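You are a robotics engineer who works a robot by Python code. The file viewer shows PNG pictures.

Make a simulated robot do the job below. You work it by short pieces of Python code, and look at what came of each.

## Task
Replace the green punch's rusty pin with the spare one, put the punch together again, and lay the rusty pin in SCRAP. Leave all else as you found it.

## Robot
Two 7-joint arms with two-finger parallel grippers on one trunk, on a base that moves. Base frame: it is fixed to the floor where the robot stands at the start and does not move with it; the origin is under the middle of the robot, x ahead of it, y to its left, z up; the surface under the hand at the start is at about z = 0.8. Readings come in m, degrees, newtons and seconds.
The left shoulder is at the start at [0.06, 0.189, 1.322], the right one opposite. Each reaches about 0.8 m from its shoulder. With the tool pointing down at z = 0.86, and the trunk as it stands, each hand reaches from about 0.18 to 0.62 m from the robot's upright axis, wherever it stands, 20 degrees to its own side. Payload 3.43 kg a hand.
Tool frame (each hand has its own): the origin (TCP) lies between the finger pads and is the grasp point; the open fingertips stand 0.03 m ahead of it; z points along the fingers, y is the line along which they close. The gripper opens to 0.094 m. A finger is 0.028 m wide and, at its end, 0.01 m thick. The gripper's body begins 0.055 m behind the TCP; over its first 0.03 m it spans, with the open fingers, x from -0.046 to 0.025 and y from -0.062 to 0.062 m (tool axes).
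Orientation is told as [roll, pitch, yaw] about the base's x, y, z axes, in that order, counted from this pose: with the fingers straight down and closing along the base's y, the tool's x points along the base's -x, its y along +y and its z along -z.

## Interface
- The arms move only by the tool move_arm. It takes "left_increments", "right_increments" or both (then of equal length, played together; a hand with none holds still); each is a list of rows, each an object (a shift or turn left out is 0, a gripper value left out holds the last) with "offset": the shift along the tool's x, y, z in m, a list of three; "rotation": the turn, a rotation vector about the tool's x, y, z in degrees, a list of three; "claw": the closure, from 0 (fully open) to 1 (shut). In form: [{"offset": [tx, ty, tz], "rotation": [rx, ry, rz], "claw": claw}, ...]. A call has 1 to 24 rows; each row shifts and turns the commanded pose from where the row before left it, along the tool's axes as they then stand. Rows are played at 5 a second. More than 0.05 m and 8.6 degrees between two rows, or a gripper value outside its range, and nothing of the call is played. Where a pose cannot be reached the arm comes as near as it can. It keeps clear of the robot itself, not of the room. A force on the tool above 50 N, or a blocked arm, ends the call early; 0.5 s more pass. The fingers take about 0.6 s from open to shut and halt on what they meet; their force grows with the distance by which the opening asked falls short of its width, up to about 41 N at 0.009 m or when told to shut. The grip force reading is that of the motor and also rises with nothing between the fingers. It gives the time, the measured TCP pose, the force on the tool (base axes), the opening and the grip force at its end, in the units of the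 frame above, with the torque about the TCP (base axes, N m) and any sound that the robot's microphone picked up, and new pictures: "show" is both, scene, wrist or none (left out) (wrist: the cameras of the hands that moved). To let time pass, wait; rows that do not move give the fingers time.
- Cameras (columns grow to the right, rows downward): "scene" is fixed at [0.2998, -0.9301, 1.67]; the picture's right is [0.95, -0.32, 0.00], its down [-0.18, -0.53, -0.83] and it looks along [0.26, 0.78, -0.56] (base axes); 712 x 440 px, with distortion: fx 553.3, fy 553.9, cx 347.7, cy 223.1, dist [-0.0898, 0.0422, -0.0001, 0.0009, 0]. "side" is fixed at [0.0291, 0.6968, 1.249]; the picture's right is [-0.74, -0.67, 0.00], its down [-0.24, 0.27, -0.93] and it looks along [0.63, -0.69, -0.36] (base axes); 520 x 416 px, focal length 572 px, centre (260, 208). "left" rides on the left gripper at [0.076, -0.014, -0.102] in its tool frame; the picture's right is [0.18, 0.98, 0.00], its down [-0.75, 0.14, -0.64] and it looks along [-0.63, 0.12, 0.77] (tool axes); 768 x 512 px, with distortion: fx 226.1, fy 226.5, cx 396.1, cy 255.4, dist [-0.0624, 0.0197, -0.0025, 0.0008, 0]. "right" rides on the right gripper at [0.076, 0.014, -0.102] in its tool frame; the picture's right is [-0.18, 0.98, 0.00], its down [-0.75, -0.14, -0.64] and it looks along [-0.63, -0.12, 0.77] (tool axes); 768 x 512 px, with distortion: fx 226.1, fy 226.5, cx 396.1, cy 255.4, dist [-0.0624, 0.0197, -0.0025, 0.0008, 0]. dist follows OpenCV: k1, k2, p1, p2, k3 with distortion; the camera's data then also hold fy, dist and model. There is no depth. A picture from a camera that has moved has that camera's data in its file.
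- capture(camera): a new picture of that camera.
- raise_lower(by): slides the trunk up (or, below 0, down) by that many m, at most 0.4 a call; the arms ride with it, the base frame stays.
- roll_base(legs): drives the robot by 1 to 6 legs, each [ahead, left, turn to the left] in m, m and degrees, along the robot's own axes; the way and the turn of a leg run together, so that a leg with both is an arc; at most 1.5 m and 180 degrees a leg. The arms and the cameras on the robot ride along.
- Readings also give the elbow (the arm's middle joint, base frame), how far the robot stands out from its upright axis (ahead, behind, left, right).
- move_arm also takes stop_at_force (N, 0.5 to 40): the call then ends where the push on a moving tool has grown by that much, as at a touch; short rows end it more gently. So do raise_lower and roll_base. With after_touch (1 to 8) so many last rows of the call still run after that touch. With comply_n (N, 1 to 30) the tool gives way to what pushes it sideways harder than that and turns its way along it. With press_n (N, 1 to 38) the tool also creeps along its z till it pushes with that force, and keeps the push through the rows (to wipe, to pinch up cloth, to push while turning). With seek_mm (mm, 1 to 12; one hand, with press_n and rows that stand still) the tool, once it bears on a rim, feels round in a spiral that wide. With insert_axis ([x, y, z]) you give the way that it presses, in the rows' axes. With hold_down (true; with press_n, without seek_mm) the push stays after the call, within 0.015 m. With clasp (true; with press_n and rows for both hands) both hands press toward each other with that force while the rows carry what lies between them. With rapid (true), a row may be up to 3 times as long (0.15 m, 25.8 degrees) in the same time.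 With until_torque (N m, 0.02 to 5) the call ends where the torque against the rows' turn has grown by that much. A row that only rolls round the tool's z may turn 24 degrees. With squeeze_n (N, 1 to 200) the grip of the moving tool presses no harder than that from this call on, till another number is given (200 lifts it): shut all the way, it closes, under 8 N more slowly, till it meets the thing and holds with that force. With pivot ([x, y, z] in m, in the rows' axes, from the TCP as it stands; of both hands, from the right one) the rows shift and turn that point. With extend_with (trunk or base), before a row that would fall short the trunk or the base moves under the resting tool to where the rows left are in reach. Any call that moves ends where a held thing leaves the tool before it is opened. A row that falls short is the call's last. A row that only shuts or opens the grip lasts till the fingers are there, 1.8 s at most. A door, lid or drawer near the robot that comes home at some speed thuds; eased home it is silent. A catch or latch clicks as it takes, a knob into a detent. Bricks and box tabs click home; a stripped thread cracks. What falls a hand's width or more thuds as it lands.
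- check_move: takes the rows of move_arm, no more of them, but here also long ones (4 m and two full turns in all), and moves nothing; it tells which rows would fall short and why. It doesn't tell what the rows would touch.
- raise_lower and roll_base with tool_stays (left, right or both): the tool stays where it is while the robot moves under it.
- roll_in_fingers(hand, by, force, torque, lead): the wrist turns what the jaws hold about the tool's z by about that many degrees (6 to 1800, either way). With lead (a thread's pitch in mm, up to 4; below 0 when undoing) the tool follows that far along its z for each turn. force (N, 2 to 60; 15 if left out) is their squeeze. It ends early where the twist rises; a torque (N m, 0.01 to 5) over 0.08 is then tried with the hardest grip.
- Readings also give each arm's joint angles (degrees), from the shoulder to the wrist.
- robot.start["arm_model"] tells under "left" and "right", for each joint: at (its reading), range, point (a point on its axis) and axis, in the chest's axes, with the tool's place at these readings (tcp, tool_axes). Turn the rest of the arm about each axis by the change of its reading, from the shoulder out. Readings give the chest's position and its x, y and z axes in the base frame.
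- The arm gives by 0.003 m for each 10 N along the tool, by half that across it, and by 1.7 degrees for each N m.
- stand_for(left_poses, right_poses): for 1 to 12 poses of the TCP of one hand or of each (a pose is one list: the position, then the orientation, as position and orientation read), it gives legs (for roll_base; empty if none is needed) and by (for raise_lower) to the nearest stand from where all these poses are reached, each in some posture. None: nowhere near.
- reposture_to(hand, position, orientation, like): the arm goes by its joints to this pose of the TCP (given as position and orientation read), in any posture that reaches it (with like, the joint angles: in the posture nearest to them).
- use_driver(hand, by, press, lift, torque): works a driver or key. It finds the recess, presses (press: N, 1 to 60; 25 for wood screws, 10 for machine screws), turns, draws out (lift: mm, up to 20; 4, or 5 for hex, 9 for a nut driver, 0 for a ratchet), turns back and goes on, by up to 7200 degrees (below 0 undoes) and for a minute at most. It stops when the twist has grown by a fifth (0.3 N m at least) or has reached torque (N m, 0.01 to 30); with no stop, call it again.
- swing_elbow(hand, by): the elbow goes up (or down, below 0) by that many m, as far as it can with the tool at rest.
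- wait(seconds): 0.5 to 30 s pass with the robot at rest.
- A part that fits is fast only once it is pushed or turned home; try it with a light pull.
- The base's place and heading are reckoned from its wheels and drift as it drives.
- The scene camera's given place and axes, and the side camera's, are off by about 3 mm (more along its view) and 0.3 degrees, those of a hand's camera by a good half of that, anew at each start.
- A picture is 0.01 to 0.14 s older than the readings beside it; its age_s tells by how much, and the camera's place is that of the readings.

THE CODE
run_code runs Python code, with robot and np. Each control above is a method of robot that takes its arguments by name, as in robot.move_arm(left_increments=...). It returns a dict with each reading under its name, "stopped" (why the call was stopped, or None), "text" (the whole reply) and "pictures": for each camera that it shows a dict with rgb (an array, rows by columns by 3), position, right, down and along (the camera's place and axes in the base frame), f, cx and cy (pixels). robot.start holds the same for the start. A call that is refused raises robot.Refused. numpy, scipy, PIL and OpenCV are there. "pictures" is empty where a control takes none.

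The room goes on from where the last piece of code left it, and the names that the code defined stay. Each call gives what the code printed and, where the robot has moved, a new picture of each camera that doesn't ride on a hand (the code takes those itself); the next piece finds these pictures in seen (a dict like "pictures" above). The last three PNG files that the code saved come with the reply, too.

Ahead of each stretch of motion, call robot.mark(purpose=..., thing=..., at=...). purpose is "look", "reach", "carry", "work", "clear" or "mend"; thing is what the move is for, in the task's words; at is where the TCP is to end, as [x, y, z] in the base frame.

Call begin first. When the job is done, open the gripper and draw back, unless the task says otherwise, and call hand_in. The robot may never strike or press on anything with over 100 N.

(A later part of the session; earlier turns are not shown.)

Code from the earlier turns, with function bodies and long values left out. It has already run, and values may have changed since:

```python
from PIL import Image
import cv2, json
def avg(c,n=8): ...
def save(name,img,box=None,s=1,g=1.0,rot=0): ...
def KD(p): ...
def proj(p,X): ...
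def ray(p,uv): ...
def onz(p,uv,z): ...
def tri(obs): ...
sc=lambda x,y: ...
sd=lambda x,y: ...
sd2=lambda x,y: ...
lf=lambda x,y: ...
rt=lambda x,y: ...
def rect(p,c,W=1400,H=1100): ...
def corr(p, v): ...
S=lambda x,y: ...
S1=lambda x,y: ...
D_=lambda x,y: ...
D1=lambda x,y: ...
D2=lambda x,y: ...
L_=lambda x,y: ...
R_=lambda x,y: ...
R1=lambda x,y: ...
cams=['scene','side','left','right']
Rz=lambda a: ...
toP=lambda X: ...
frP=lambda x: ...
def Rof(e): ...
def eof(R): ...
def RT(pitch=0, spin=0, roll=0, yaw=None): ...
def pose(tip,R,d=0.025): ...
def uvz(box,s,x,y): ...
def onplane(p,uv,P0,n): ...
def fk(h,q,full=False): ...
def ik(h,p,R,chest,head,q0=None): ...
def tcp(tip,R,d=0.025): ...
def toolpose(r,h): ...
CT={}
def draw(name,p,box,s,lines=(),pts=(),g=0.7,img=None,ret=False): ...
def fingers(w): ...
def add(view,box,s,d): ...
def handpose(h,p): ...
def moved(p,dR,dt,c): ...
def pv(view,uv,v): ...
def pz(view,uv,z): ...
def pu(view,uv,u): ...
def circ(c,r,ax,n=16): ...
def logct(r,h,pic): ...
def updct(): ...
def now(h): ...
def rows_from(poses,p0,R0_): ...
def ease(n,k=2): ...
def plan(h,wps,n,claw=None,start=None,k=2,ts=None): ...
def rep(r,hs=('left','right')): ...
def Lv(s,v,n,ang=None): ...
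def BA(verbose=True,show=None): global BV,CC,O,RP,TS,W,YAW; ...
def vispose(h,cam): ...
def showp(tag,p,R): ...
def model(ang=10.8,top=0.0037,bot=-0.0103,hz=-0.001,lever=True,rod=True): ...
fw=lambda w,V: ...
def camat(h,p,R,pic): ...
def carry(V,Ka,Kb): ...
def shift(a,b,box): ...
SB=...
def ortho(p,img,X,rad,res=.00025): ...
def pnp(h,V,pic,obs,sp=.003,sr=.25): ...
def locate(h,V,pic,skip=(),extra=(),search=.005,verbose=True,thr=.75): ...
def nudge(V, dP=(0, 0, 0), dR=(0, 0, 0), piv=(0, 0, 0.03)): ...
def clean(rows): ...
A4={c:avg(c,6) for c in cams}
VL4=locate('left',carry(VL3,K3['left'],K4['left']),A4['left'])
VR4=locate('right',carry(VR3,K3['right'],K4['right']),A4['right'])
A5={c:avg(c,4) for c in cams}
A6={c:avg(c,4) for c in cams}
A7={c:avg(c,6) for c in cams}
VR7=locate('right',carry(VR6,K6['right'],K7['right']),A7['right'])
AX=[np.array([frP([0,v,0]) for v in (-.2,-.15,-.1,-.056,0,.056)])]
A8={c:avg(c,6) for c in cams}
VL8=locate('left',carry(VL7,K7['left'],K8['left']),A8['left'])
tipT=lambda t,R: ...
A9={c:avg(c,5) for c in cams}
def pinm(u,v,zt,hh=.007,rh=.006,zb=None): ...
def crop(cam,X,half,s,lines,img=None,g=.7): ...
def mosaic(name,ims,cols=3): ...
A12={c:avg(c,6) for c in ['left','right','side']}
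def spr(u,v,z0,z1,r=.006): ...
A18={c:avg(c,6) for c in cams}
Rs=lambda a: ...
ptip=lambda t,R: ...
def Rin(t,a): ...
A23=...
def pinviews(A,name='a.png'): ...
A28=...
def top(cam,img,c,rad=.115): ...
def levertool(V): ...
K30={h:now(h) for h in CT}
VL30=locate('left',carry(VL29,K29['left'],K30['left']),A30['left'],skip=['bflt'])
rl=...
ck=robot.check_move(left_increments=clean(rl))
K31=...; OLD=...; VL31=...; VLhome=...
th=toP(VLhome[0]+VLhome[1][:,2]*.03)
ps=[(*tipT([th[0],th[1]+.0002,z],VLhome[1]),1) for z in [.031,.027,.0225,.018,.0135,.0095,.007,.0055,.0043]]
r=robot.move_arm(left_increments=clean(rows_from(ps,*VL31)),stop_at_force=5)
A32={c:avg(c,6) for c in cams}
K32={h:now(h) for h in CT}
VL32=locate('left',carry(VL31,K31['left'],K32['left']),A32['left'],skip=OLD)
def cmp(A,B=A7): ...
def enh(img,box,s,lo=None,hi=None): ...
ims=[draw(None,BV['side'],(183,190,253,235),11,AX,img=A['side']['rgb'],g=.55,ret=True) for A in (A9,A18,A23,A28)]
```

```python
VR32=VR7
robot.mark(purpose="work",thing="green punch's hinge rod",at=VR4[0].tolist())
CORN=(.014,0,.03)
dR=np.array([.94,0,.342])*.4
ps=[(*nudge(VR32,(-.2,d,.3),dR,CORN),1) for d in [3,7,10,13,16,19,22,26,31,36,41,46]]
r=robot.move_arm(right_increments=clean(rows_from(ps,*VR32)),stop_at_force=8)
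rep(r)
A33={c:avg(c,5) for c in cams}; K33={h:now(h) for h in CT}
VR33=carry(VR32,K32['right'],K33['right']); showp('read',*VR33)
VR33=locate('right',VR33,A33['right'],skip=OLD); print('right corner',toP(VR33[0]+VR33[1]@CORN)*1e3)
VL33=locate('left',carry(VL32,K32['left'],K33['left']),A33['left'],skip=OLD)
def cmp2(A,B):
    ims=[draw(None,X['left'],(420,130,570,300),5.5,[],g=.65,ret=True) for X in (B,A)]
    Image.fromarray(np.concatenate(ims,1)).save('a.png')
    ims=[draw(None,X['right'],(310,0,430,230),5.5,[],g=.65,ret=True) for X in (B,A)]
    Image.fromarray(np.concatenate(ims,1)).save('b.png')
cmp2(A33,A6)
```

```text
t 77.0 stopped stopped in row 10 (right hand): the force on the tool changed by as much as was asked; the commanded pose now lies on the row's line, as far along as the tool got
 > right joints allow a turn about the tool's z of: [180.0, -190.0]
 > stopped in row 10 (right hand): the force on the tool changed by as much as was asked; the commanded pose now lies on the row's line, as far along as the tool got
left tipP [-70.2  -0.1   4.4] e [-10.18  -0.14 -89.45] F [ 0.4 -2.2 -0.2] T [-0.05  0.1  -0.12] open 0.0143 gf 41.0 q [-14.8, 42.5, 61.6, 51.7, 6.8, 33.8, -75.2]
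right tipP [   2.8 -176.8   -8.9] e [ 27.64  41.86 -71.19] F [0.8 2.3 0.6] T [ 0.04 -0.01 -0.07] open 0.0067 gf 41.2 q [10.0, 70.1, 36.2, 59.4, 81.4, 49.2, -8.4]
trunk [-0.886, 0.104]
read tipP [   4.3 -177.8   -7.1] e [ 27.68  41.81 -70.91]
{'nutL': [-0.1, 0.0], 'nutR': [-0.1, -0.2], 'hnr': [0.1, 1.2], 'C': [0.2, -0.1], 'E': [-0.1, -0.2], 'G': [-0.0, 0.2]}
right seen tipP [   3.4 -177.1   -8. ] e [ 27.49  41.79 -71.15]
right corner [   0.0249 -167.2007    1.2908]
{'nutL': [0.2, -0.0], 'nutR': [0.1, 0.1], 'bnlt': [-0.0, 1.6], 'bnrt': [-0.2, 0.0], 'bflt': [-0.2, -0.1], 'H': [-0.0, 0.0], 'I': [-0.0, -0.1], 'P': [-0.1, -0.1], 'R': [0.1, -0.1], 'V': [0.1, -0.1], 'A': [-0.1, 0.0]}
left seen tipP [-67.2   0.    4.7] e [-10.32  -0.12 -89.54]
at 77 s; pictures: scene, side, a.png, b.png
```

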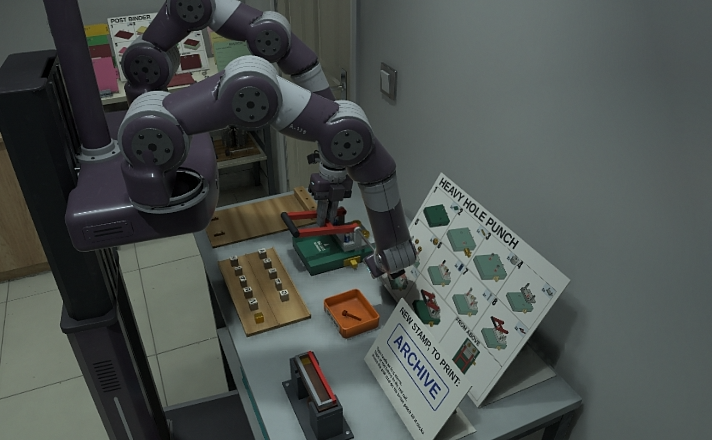

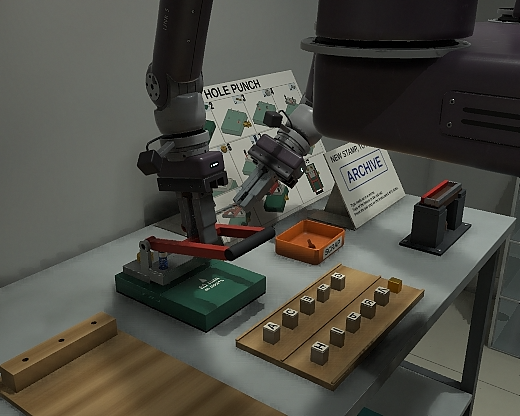

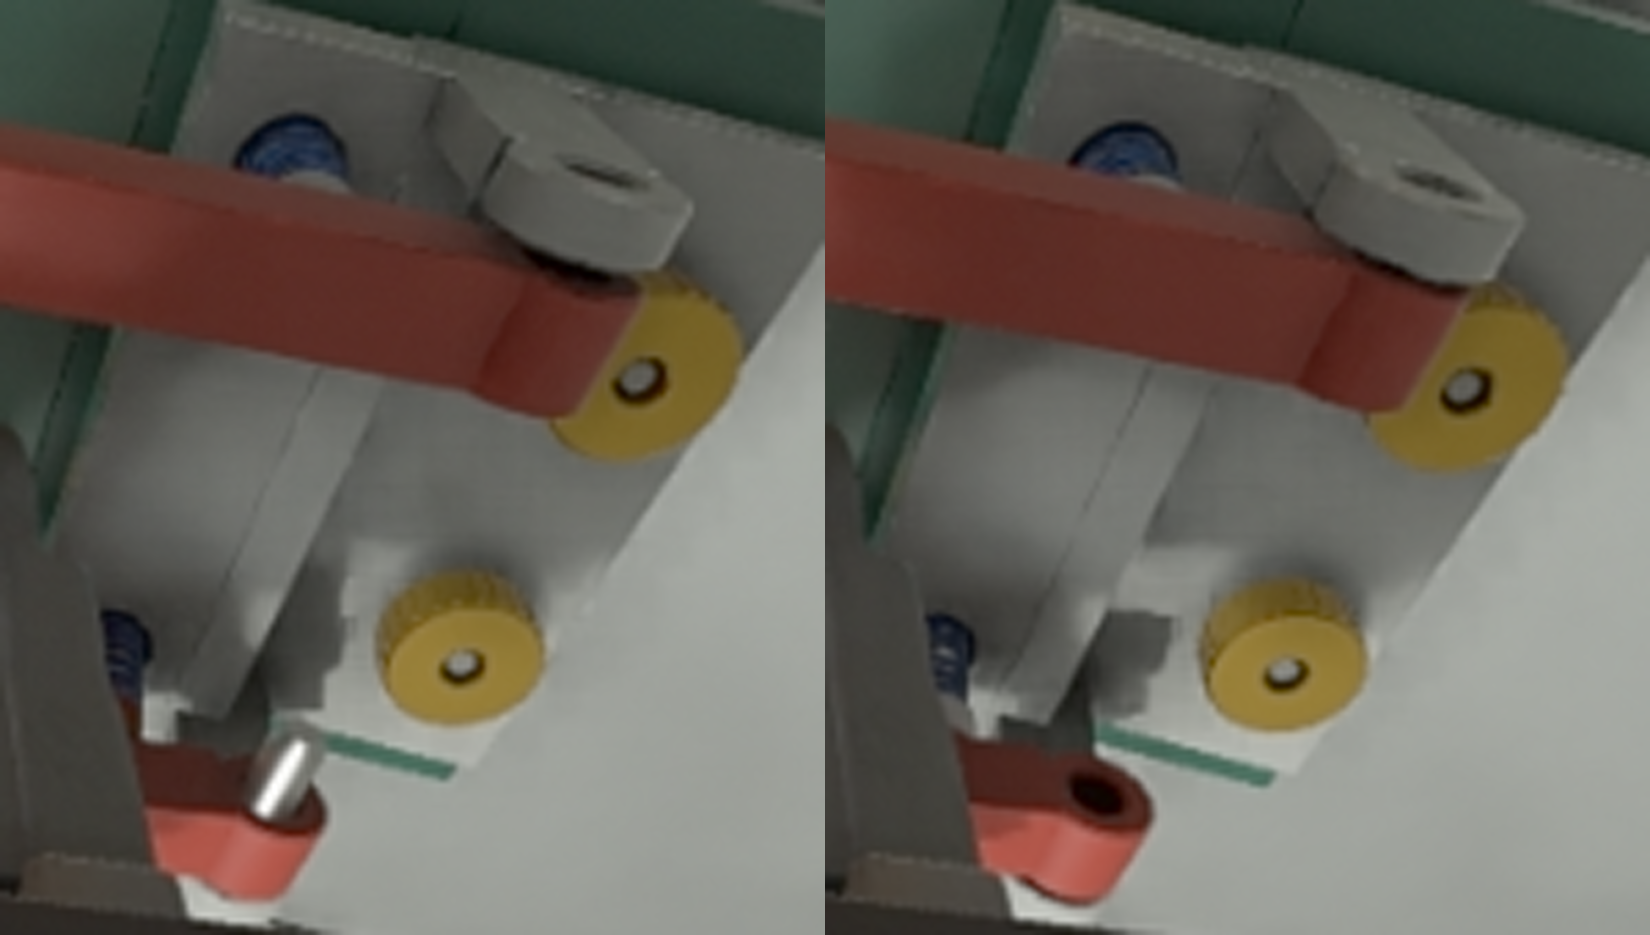

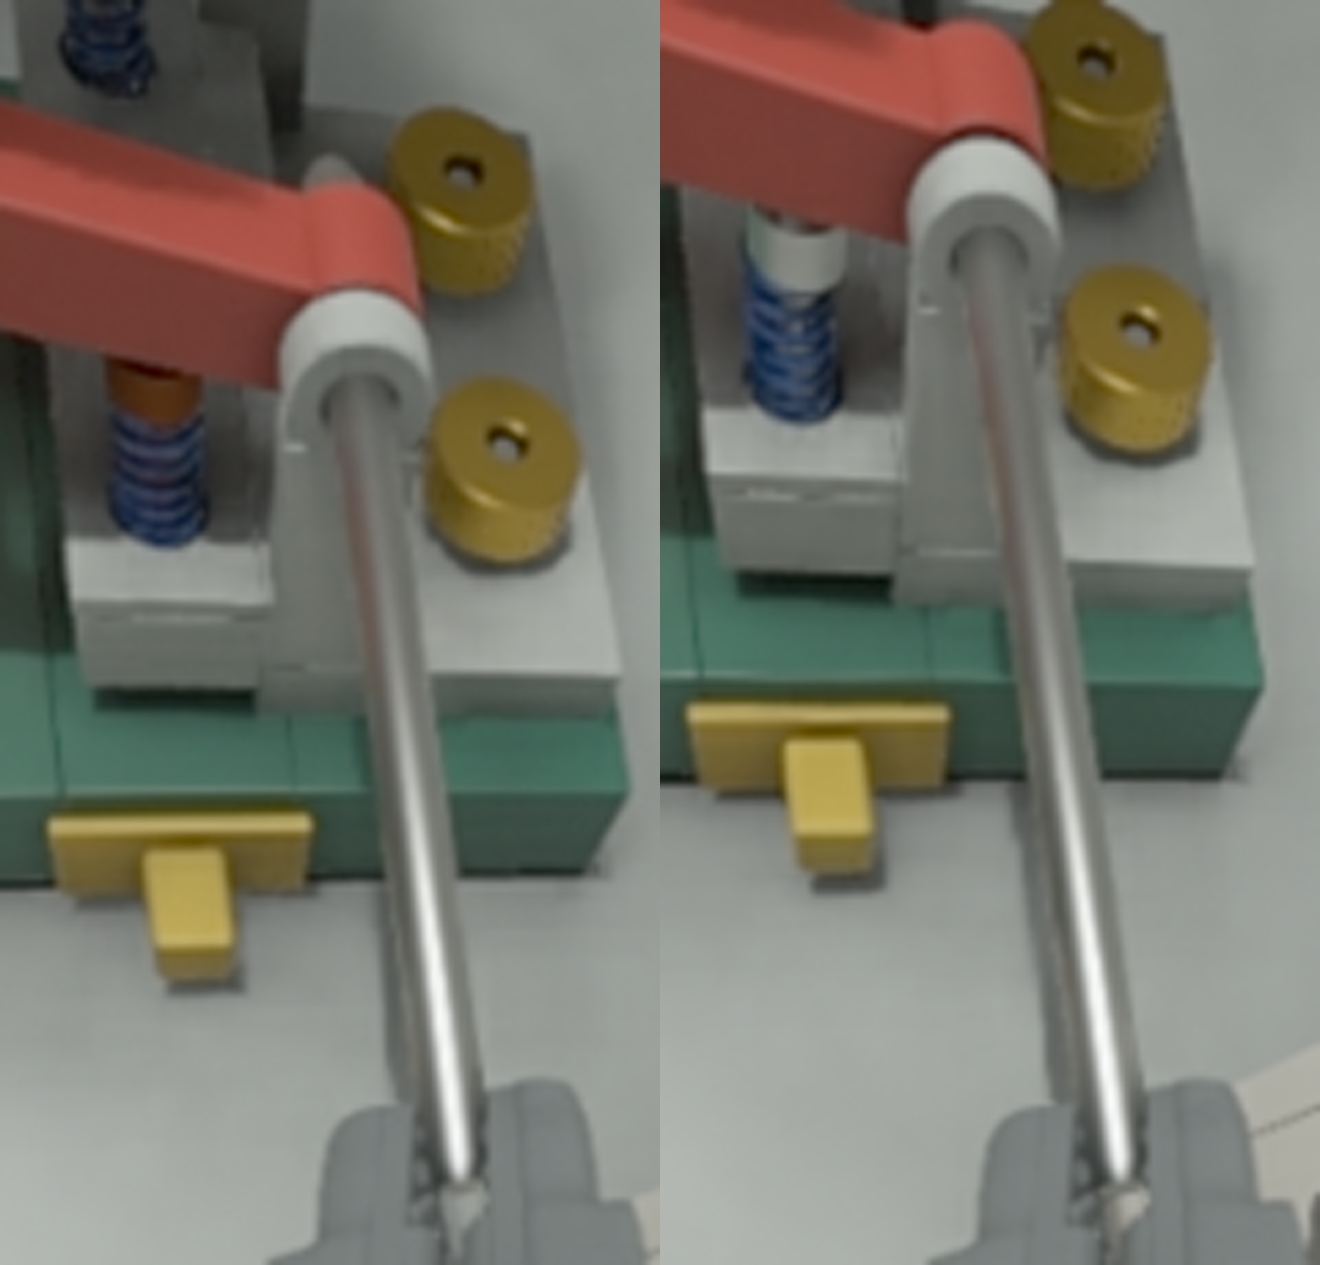

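```python
print('rod end',shift(A32['right']['rgb'],A33['right']['rgb'],(385,195,402,228)))
ps=[(*nudge(VR33,(0,d,-.2),(0,0,0),CORN),1) for d in [2,5,8,12,16,20,24,28]]
r=robot.move_arm(right_increments=clean(rows_from(ps,*VR33)),stop_at_force=18)
rep(r)
A34={c:avg(c,5) for c in cams}; K34={h:now(h) for h in CT}
VR34=locate('right',carry(VR33,K33['right'],K34['right']),A34['right'],skip=OLD); print('right corner',toP(VR34[0]+VR34[1]@CORN)*1e3)
VL34=locate('left',carry(VL33,K33['left'],K34['left']),A34['left'],skip=OLD)
print('rod end',shift(A32['right']['rgb'],A34['right']['rgb'],(385,195,402,228)))
for k,b in SB.items(): print(k,shift(A6['side']['rgb'],A34['side']['rgb'],b))
cmp2(A34,A6)
```

```text
rod end (array([0.02, 0.04], dtype=float32), 0.997)
t 78.9 stopped None
 > right joints allow a turn about the tool's z of: [190.0, -190.0]
left tipP [-70.7  -1.8   5.5] e [-10.32  -0.09 -89.05] F [-0.4  0.4 -0.9] T [-0.02  0.09  0.09] open 0.0143 gf 40.6 q [-14.8, 42.4, 61.7, 51.9, 6.8, 33.7, -74.8]
right tipP [   1.5 -151.6   -8.7] e [ 27.46  41.65 -71.55] F [ 1.7 -4.6  0.8] T [-0.06  0.01 -0.16] open 0.0067 gf 41.4 q [6.3, 68.6, 38.1, 60.0, 86.1, 47.9, -10.0]
trunk [-0.886, 0.104]
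{'nutL': [-0.1, 0.1], 'nutR': [0.1, -0.3], 'bnrt': [-0.2, -2.1], 'hnr': [-0.0, 0.8], 'C': [0.1, -0.1], 'E': [0.1, -0.1], 'G': [0.0, 0.2]}
right seen tipP [   3.  -152.6   -8.5] e [ 27.5   41.56 -71.39]
right corner [  -0.3515 -142.6887    0.7767]
{'nutL': [0.2, -0.0], 'nutR': [0.2, 0.0], 'bnlt': [-0.0, 1.7], 'bnrt': [-0.2, 0.0], 'bflt': [-0.2, -0.0], 'H': [0.0, -0.0], 'I': [-0.0, 0.0], 'P': [0.1, -0.1], 'R': [0.0, -0.2], 'V': [0.2, -0.0], 'A': [-0.1, -0.1]}
left seen tipP [-67.5   0.2   4.7] e [-10.36  -0.01 -89.14]
rod end (array([ 0.01, -0.02], dtype=float32), 0.989)
handleL (array([1.46, 0.04], dtype=float32), 0.957)
handleR (array([ 0.66, -0.16], dtype=float32), 0.942)
postL (array([-0.02,  0.22], dtype=float32), 0.981)
basecorner (array([ 0.03, -0.04], dtype=float32), 0.968)
basefar (array([ 0.  , -0.04], dtype=float32), 0.983)
pinL (array([-0.1 ,  0.13], dtype=float32), 0.942)
at 79 s; pictures: scene, side, a.png, b.png
```

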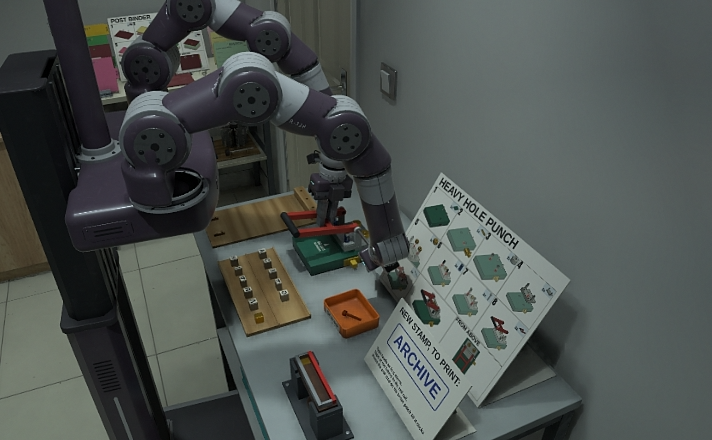

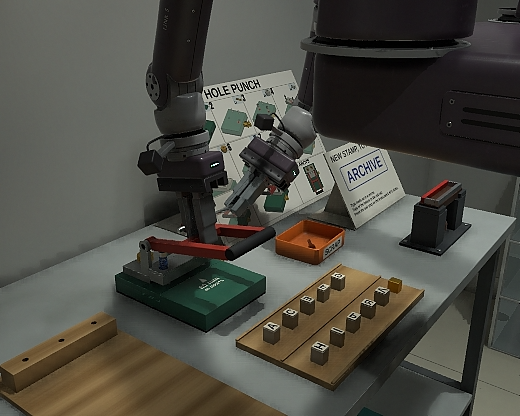

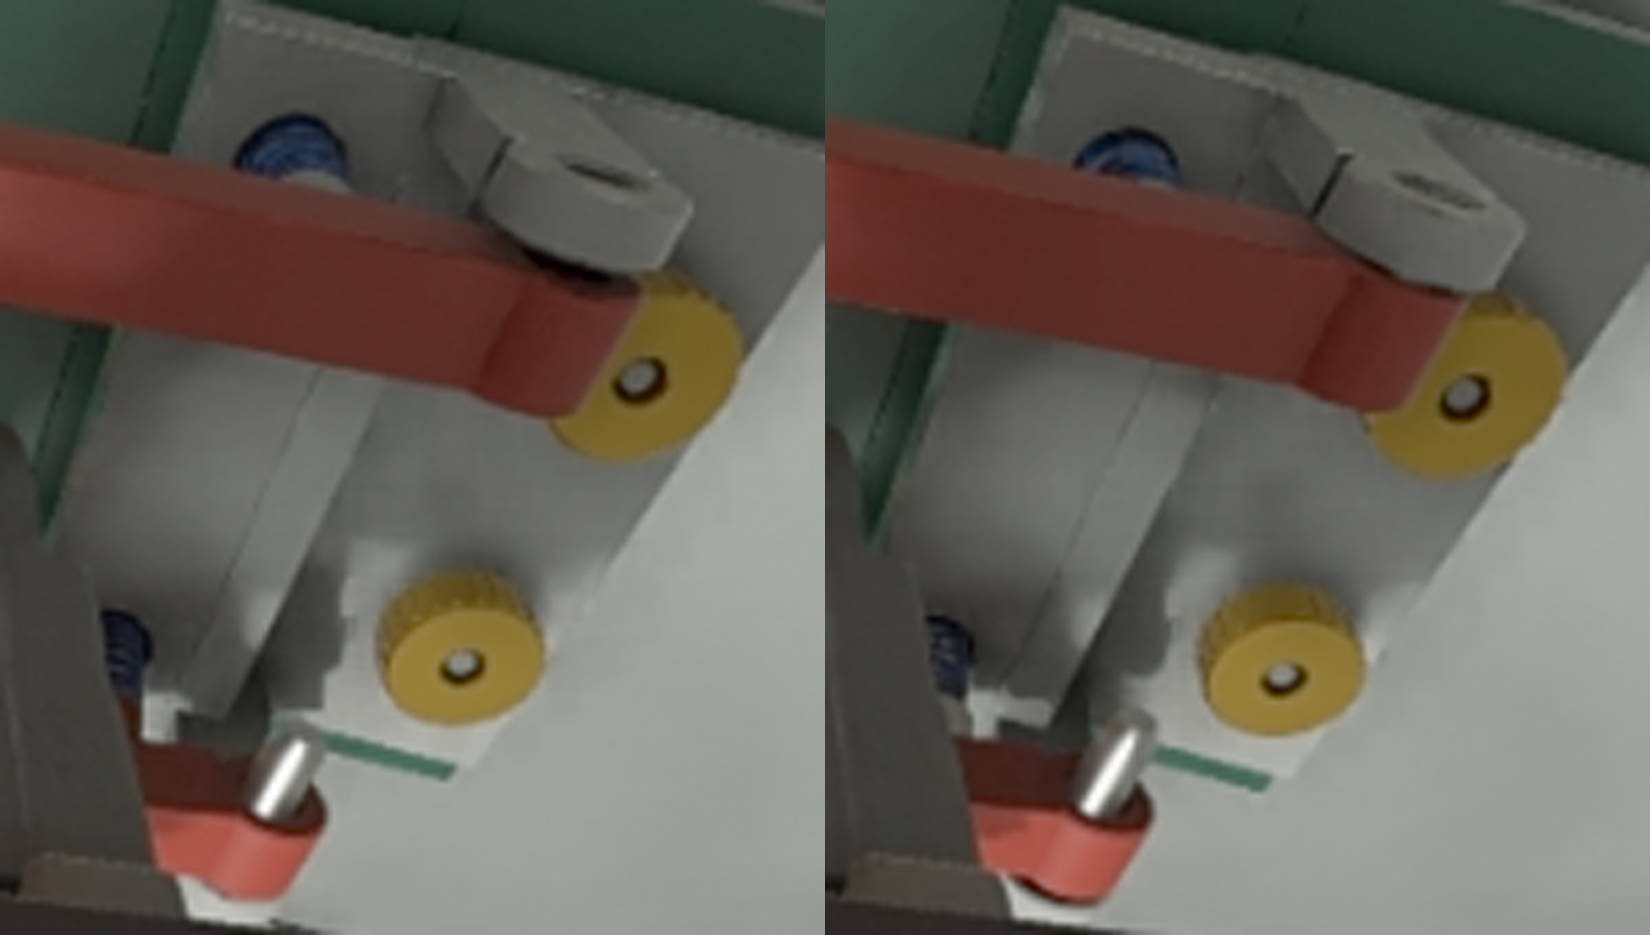

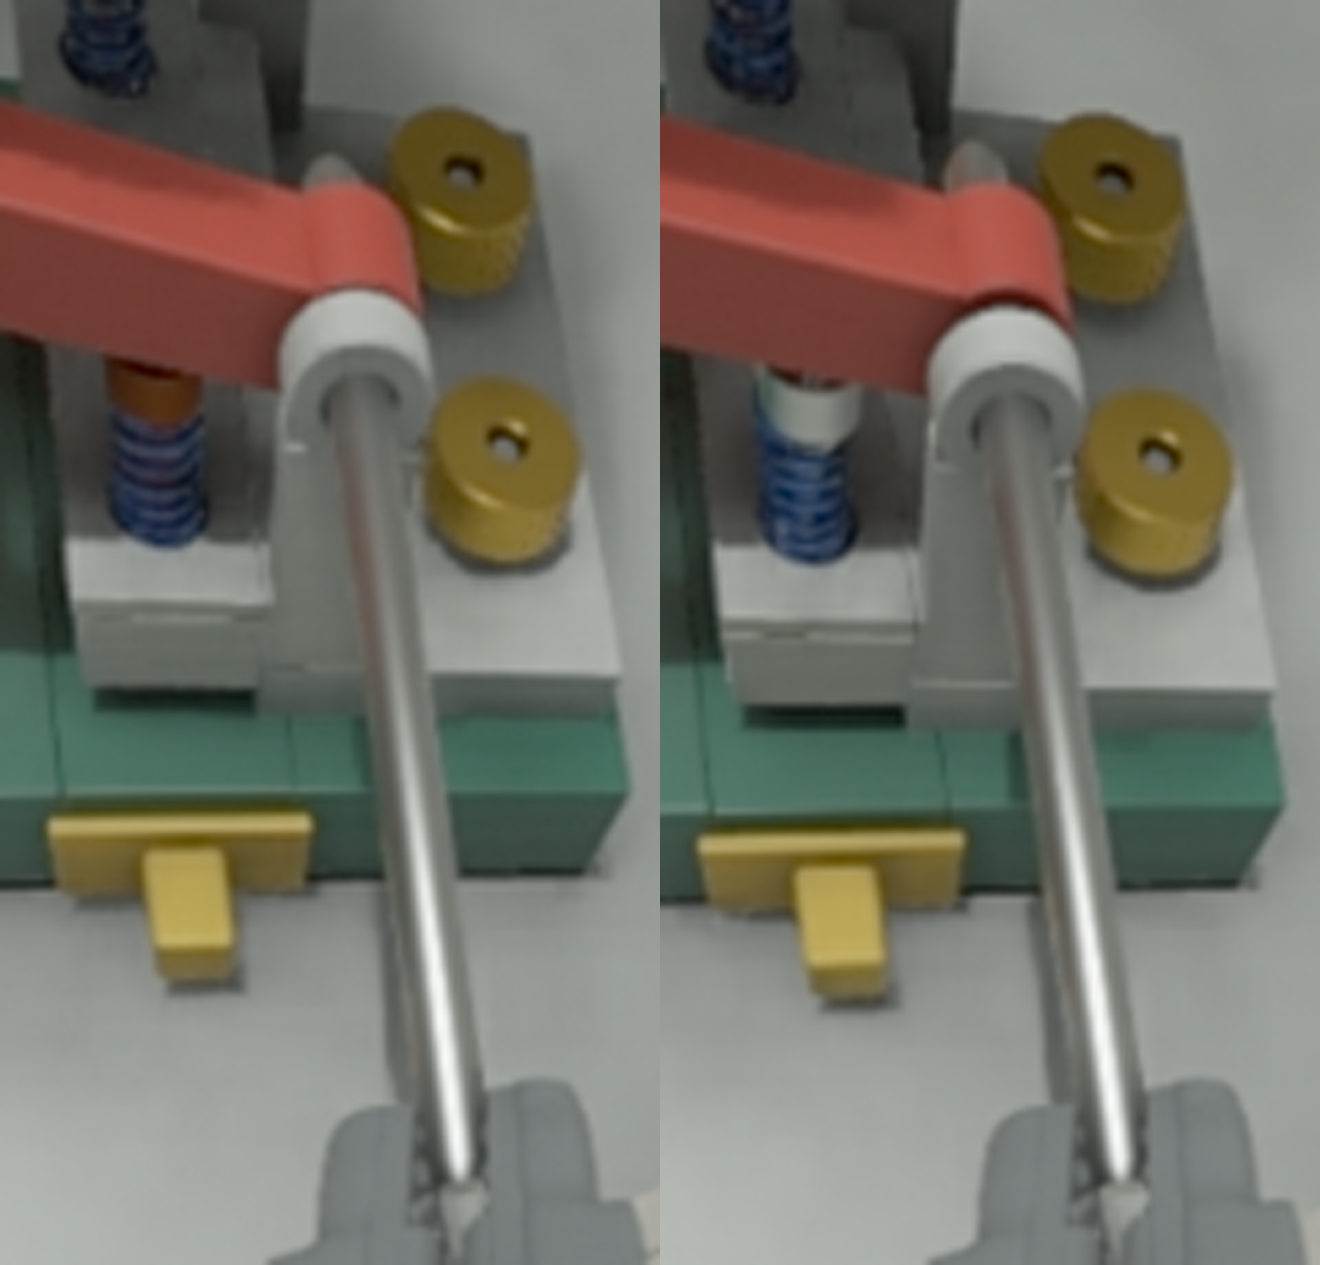

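```python
ds=[4,9,14,19,24,29,34,39,43]
pr=[(*nudge(VR34,(.15,d,-.3),(0,0,0),CORN),1) for d in ds]
pl=[(*nudge(VL34,(.5*f,1.0*f,-.2*f),(.2*f,-.1*f,-.95*f)),1) for f in [.33,.67]+[1]*7]
r=robot.move_arm(right_increments=clean(rows_from(pr,*VR34)),left_increments=clean(rows_from(pl,*VL34)),stop_at_force=13)
rep(r)
A35={c:avg(c,5) for c in cams}; K35={h:now(h) for h in CT}
VR35=locate('right',carry(VR34,K34['right'],K35['right']),A35['right'],skip=OLD); print('right corner',toP(VR35[0]+VR35[1]@CORN)*1e3)
VL35=locate('left',carry(VL34,K34['left'],K35['left']),A35['left'],skip=OLD)
print('rod end',shift(A32['right']['rgb'],A35['right']['rgb'],(385,195,402,228)))
for k,b in SB.items(): print(k,shift(A6['side']['rgb'],A35['side']['rgb'],b))
cmp2(A35,A5)
```

```text
t 81.1 stopped None
 > left joints allow a turn about the tool's z of: [90.0, -250.0]
 > right joints allow a turn about the tool's z of: [190.0, -190.0]
left tipP [-69.6  -0.6   4.9] e [-10.18  -0.05 -90.22] F [-0.5  1.4  0.9] T [-0.03  0.    0.09] open 0.0143 gf 40.5 q [-14.7, 42.5, 61.6, 51.8, 6.4, 33.8, -75.7]
right tipP [   2.1 -106.1   -9.6] e [ 27.85  41.88 -70.98] F [-0.4 -4.  -0.3] T [-0.06  0.02 -0.05] open 0.0067 gf 40.7 q [0.0, 67.8, 40.0, 59.7, 92.8, 47.0, -11.1]
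trunk [-0.886, 0.104]
{'nutL': [0.1, -0.1], 'nutR': [0.3, -0.1], 'bnlt': [-0.0, 0.3], 'bnrt': [0.1, -0.1], 'bflt': [-1.1, 0.1], 'hnr': [-0.3, 0.3], 'C': [-0.2, -0.4], 'E': [0.3, -0.2], 'G': [0.0, 0.3]}
right seen tipP [   3.4 -108.3   -9.4] e [ 27.63  41.85 -70.93]
right corner [ -0.0405 -98.4124  -0.0738]
{'nutL': [0.1, 0.1], 'nutR': [0.0, 0.0], 'bnlt': [-0.0, -0.0], 'bnrt': [-0.1, 0.1], 'bflt': [-0.1, -0.1], 'H': [-0.0, -0.0], 'I': [0.0, 0.1], 'P': [-0.0, -0.1], 'R': [-0.0, -0.0], 'V': [0.0, -0.0], 'A': [0.0, 0.1]}
left seen tipP [-66.9   1.3   4.9] e [-10.22  -0.03 -90.24]
rod end (array([0.07, 0.44], dtype=float32), 0.96)
handleL (array([-0.14,  0.36], dtype=float32), 0.956)
handleR (array([-0.4 ,  0.55], dtype=float32), 0.828)
postL (array([-0.08,  0.16], dtype=float32), 0.983)
basecorner (array([0.02, 0.03], dtype=float32), 0.978)
basefar (array([-0.03, -0.05], dtype=float32), 0.986)
pinL (array([-0.03,  0.15], dtype=float32), 0.923)
at 81 s; pictures: scene, side, a.png, b.png
```

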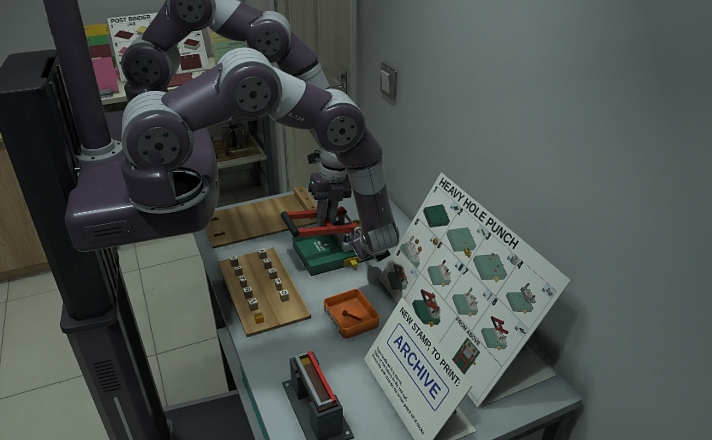

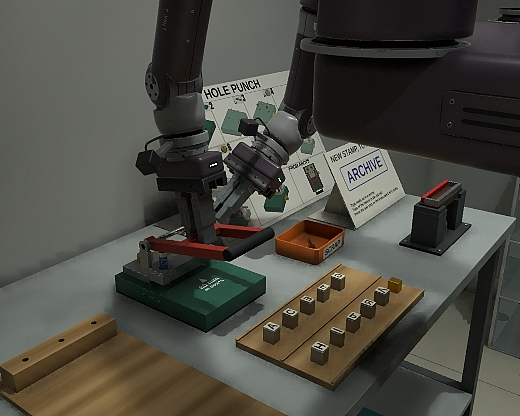

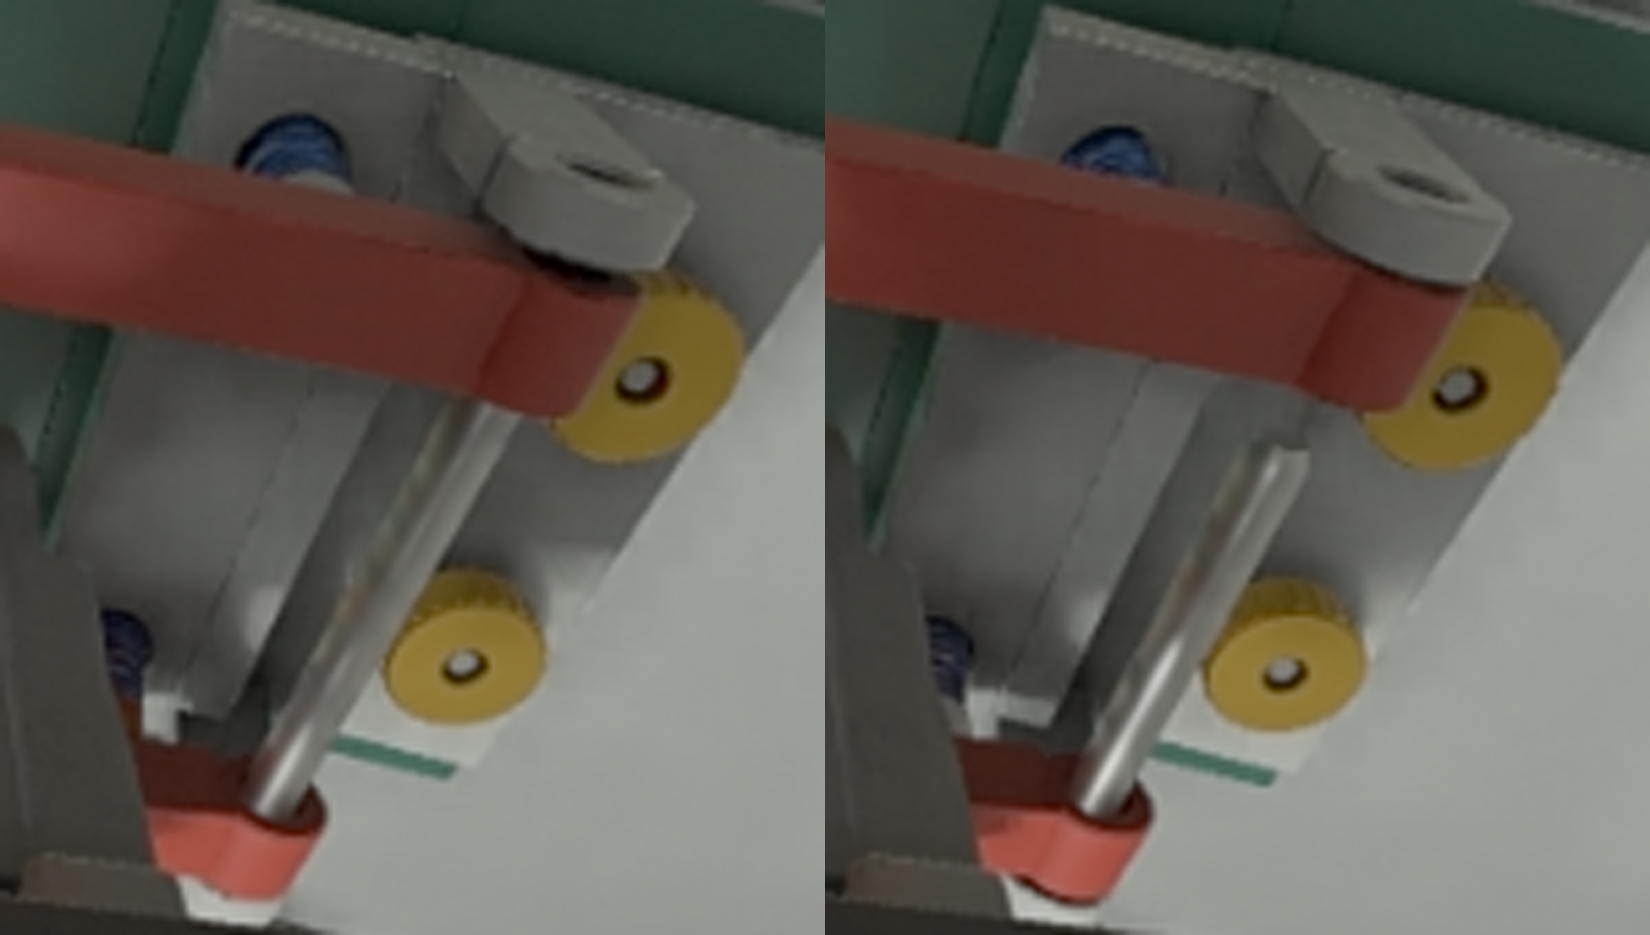

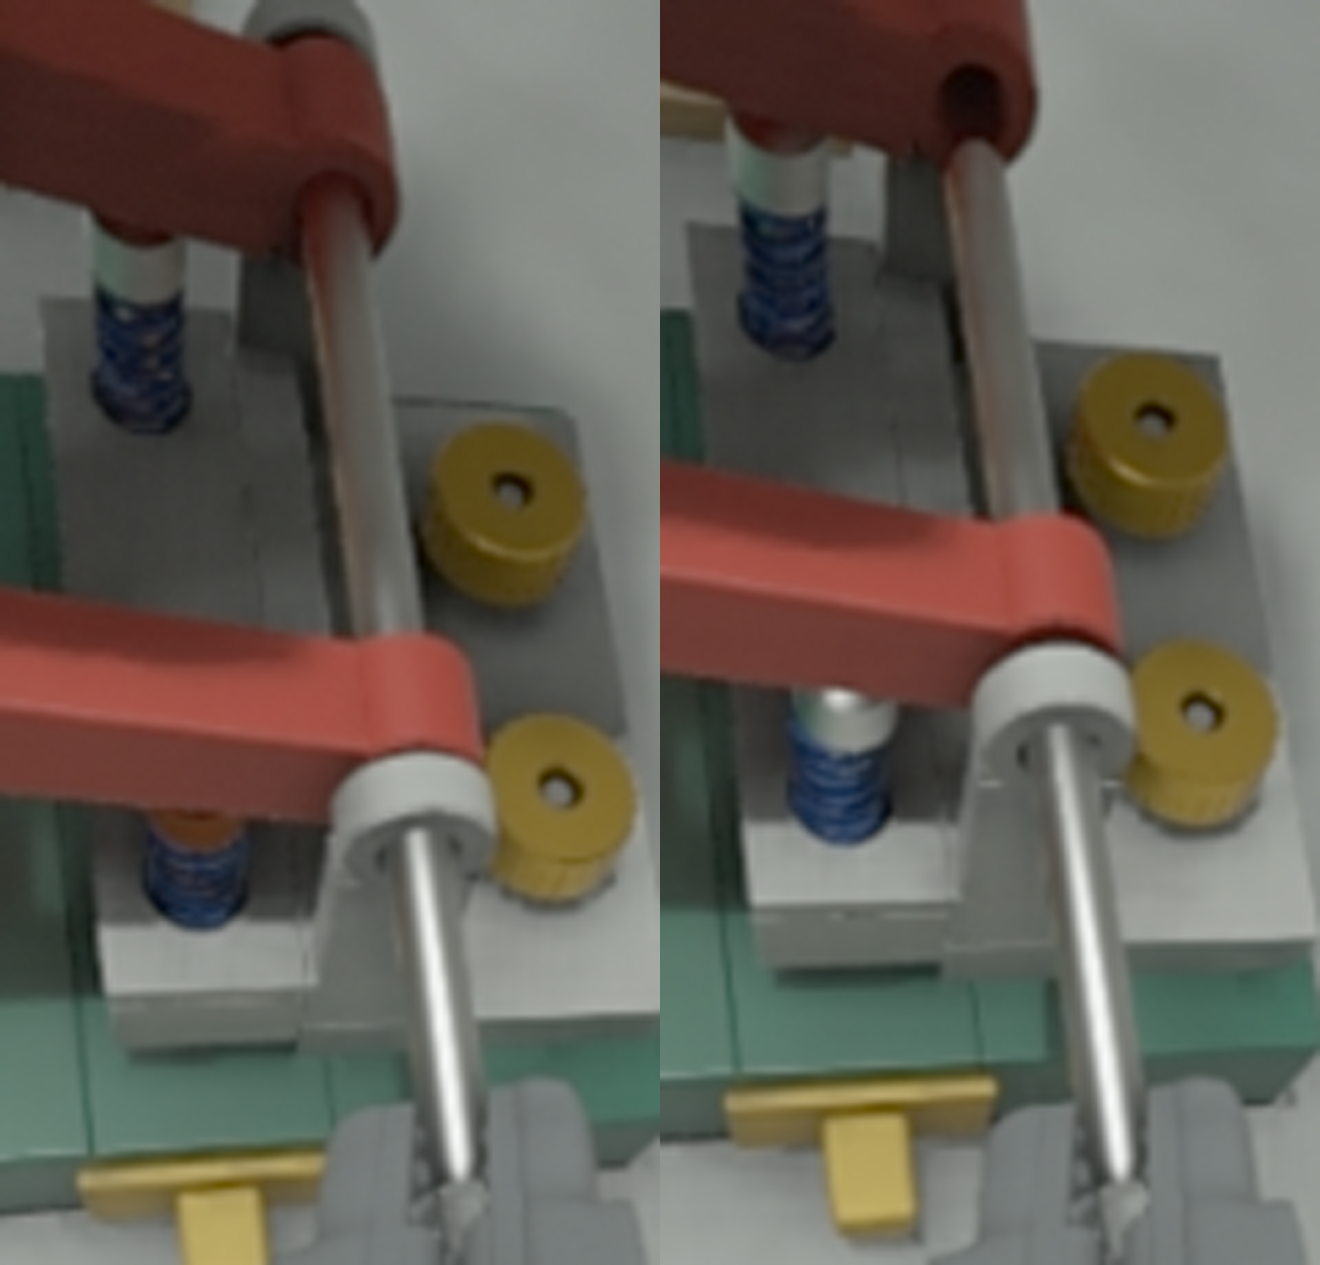

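```python
steps=[2.5,3,2,2,3,3,3,2,2,2,3,4,4,3,1.8,1.0]
ds=np.cumsum(steps); print(ds)
ps=[(*nudge(VR35,(0,d,0),(0,0,0),CORN),1) for d in ds]
rows=clean(rows_from(ps,*VR35))
print(robot.check_move(right_increments=rows)['text'][:400])
robot.mark(purpose='work',thing="punch's hinge rod",at=ps[-1][0].round(4).tolist())
r=robot.move_arm(right_increments=rows,stop_at_force=15)
rep(r)
A36={c:avg(c,5) for c in cams}; K36={h:now(h) for h in CT}
VR36=locate('right',carry(VR35,K35['right'],K36['right']),A36['right'],skip=OLD)
showp('VR36',*VR36); print('corner',(toP(VR36[0]+VR36[1]@np.array(CORN))*1e3).round(1))
cmp2(A36,A35)
```

```text
[ 2.5  5.5  7.5  9.5 12.5 15.5 18.5 20.5 22.5 24.5 27.5 31.5 35.5 38.5 40.3 41.3]
every row is in reach
t 84.7 stopped None
 > right joints allow a turn about the tool's z of: [190.0, -190.0]
left tipP [-69.9   0.4   5.8] e [-10.23  -0.26 -89.99] F [-0.5  1.8 -0.5] T [-0.07  0.08  0.18] open 0.0143 gf 40.6 q [-14.6, 42.5, 61.6, 51.7, 6.7, 33.8, -76.0]
right tipP [  1.5 -66.4  -9.1] e [ 27.77  41.93 -71.08] F [ 0.4 -5.1  0.3] T [-0.03 -0.04 -0.12] open 0.0067 gf 40.8 q [-6.2, 67.1, 41.3, 59.2, 99.1, 45.7, -11.3]
trunk [-0.886, 0.104]
{'nutL': [0.2, -0.1], 'nutR': [0.3, -0.2], 'bnlt': [-0.3, 0.1], 'bnrt': [0.4, 1.3], 'bflt': [-0.2, 0.1], 'hnr': [-0.1, 0.5], 'A': [0.0, 0.2], 'E': [-0.3, -0.6], 'G': [0.0, -0.3]}
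right seen tipP [  2.7 -68.2  -9. ] e [ 27.71  41.89 -71.03]
VR36 tipP [  2.7 -68.2  -9. ] e [ 27.71  41.89 -71.03]
corner [ -0.7 -58.3   0.3]
at 85 s; pictures: scene, side, a.png, b.png
```

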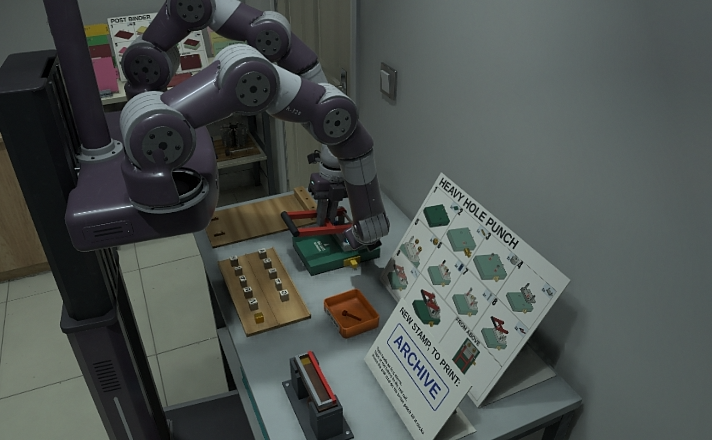

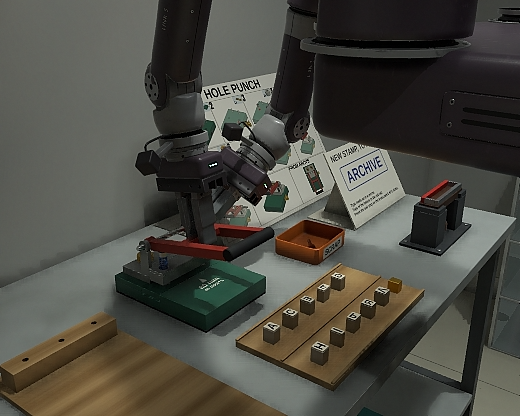

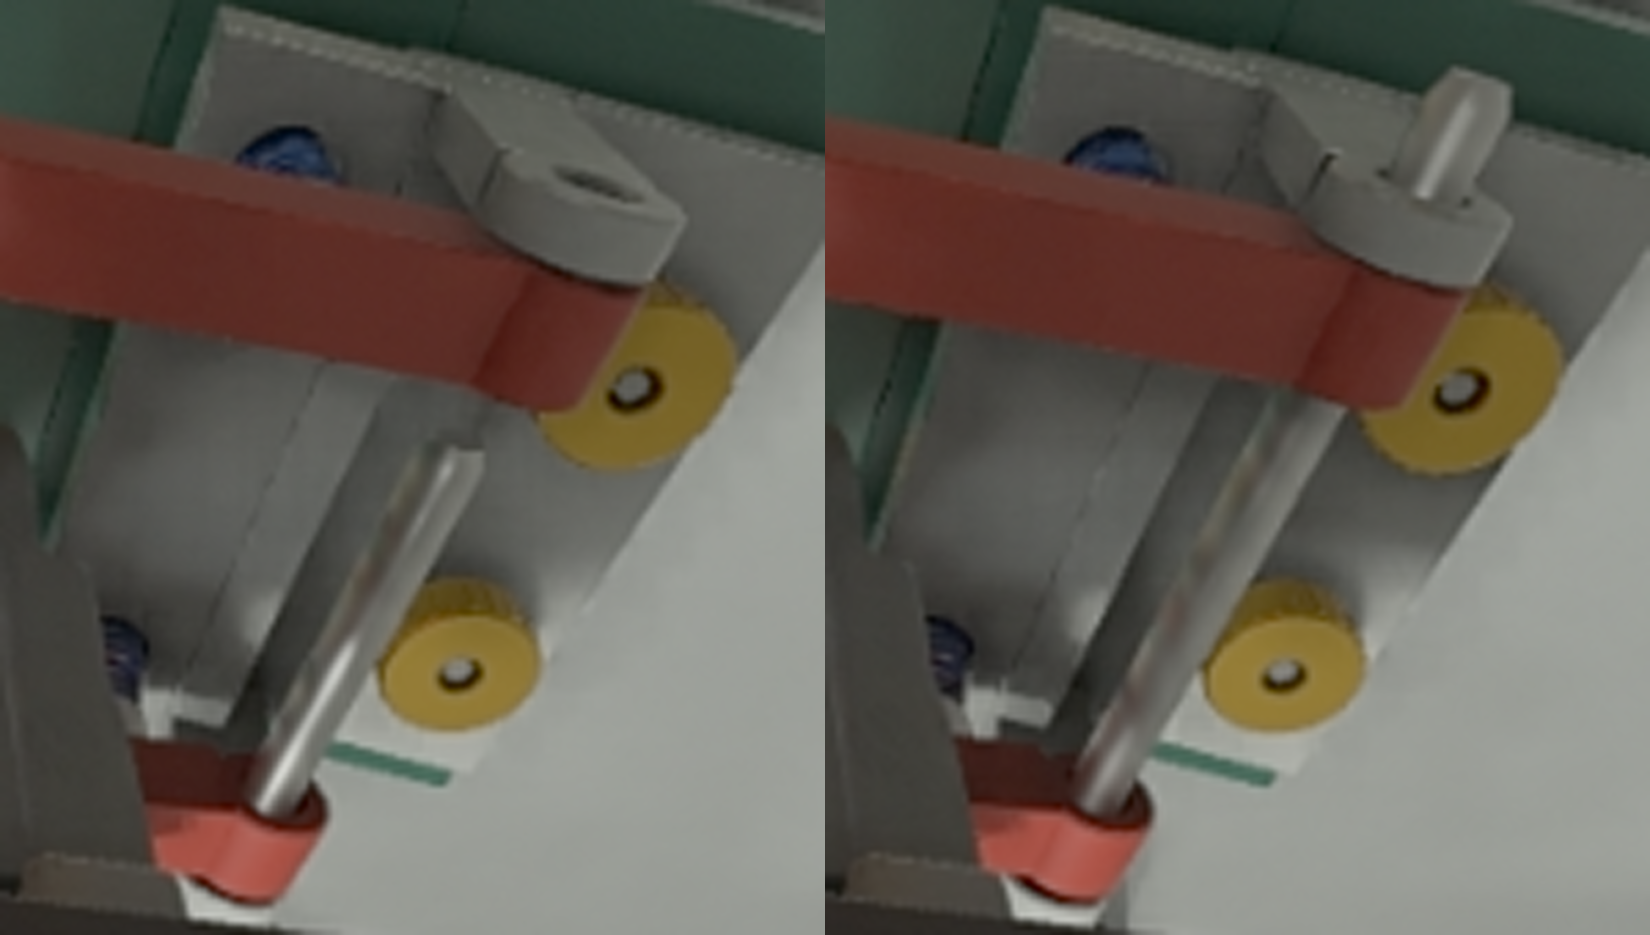

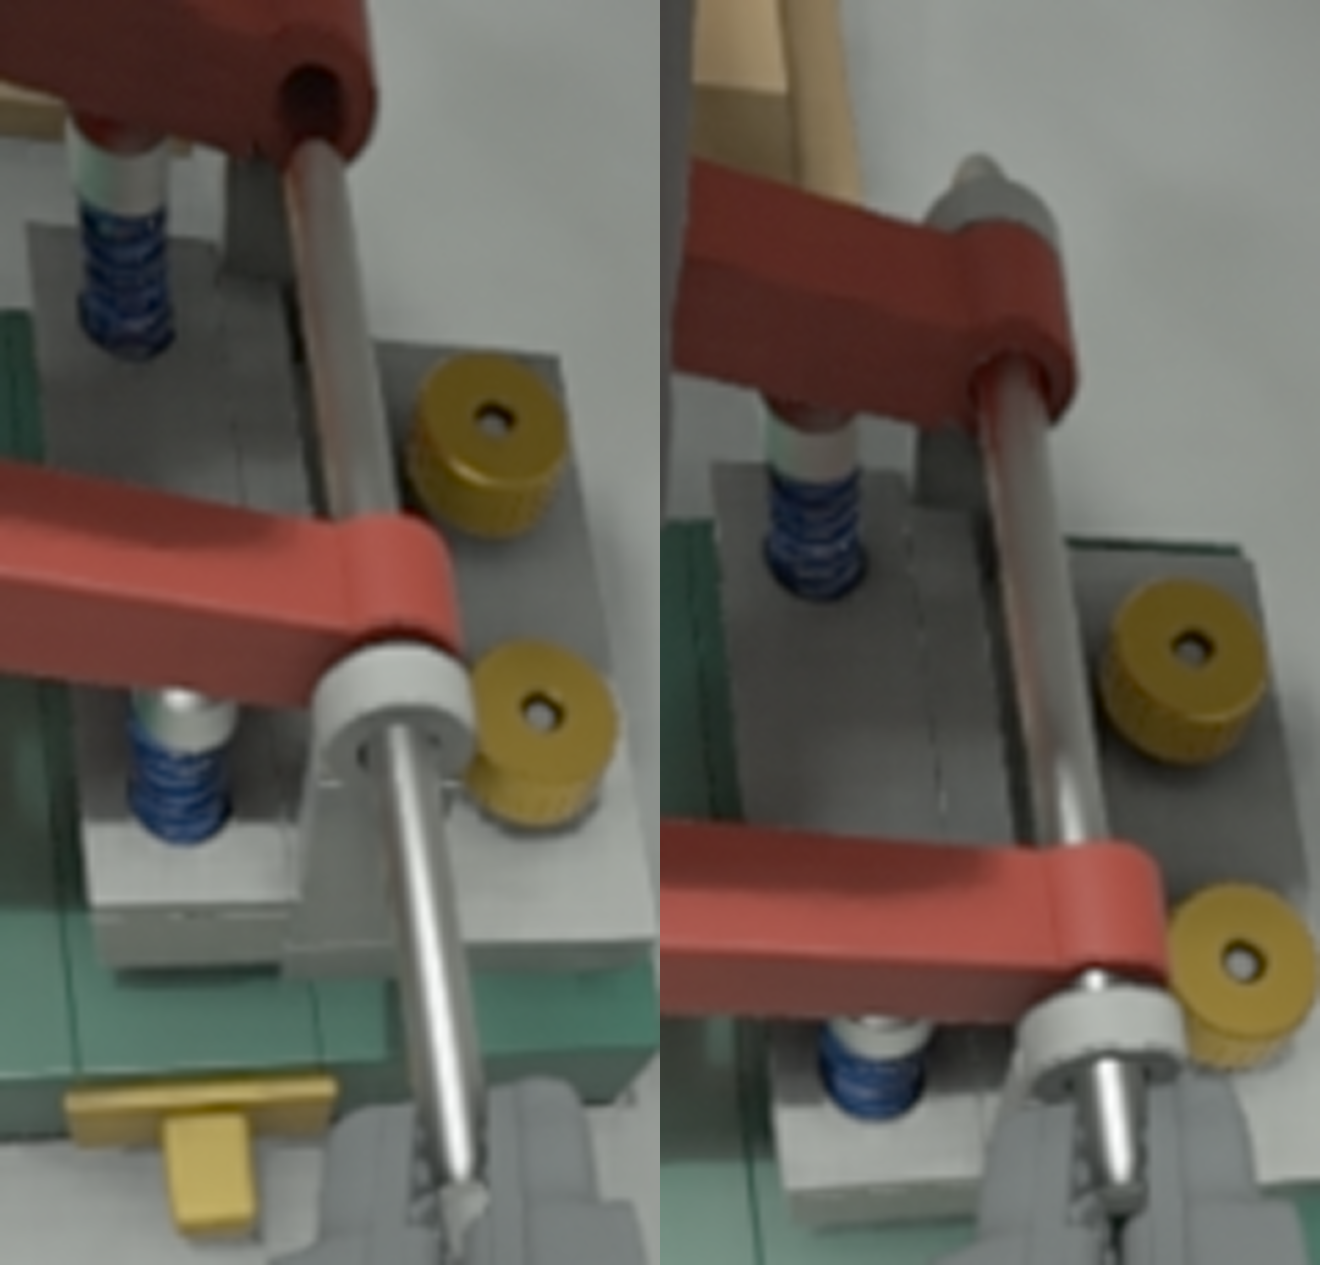

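```python
showp('VR4',*VR4); print('corner4',(toP(VR4[0]+VR4[1]@np.array(CORN))*1e3).round(1))
VL36=locate('left',carry(VL35,K35['left'],K36['left']),A36['left'],skip=OLD)
showp('VL4',*VL4); showp('VL36',*VL36)
cmp2(A36,A4)
```

```text
VR4 tipP [  2.7 -67.2  -8.8] e [ 27.38  41.77 -71.29]
corner4 [ -0.7 -57.3   0.5]
{'nutL': [-0.0, -0.0], 'nutR': [0.0, 0.0], 'bnlt': [0.1, 0.1], 'bnrt': [-0.1, 0.1], 'bflt': [-0.0, -0.1], 'H': [-0.0, -0.1], 'I': [-0.2, -0.2], 'P': [0.1, 0.1], 'R': [-0.0, -0.0], 'V': [0.2, 0.0], 'A': [0.0, 0.1]}
left seen tipP [-66.9   1.4   4.9] e [-10.29  -0.23 -90.12]
VL4 tipP [-66.8   0.6   4.3] e [-10.16  -0.42 -90.13]
VL36 tipP [-66.9   1.4   4.9] e [-10.29  -0.23 -90.12]
at 85 s; pictures: a.png, b.png
```

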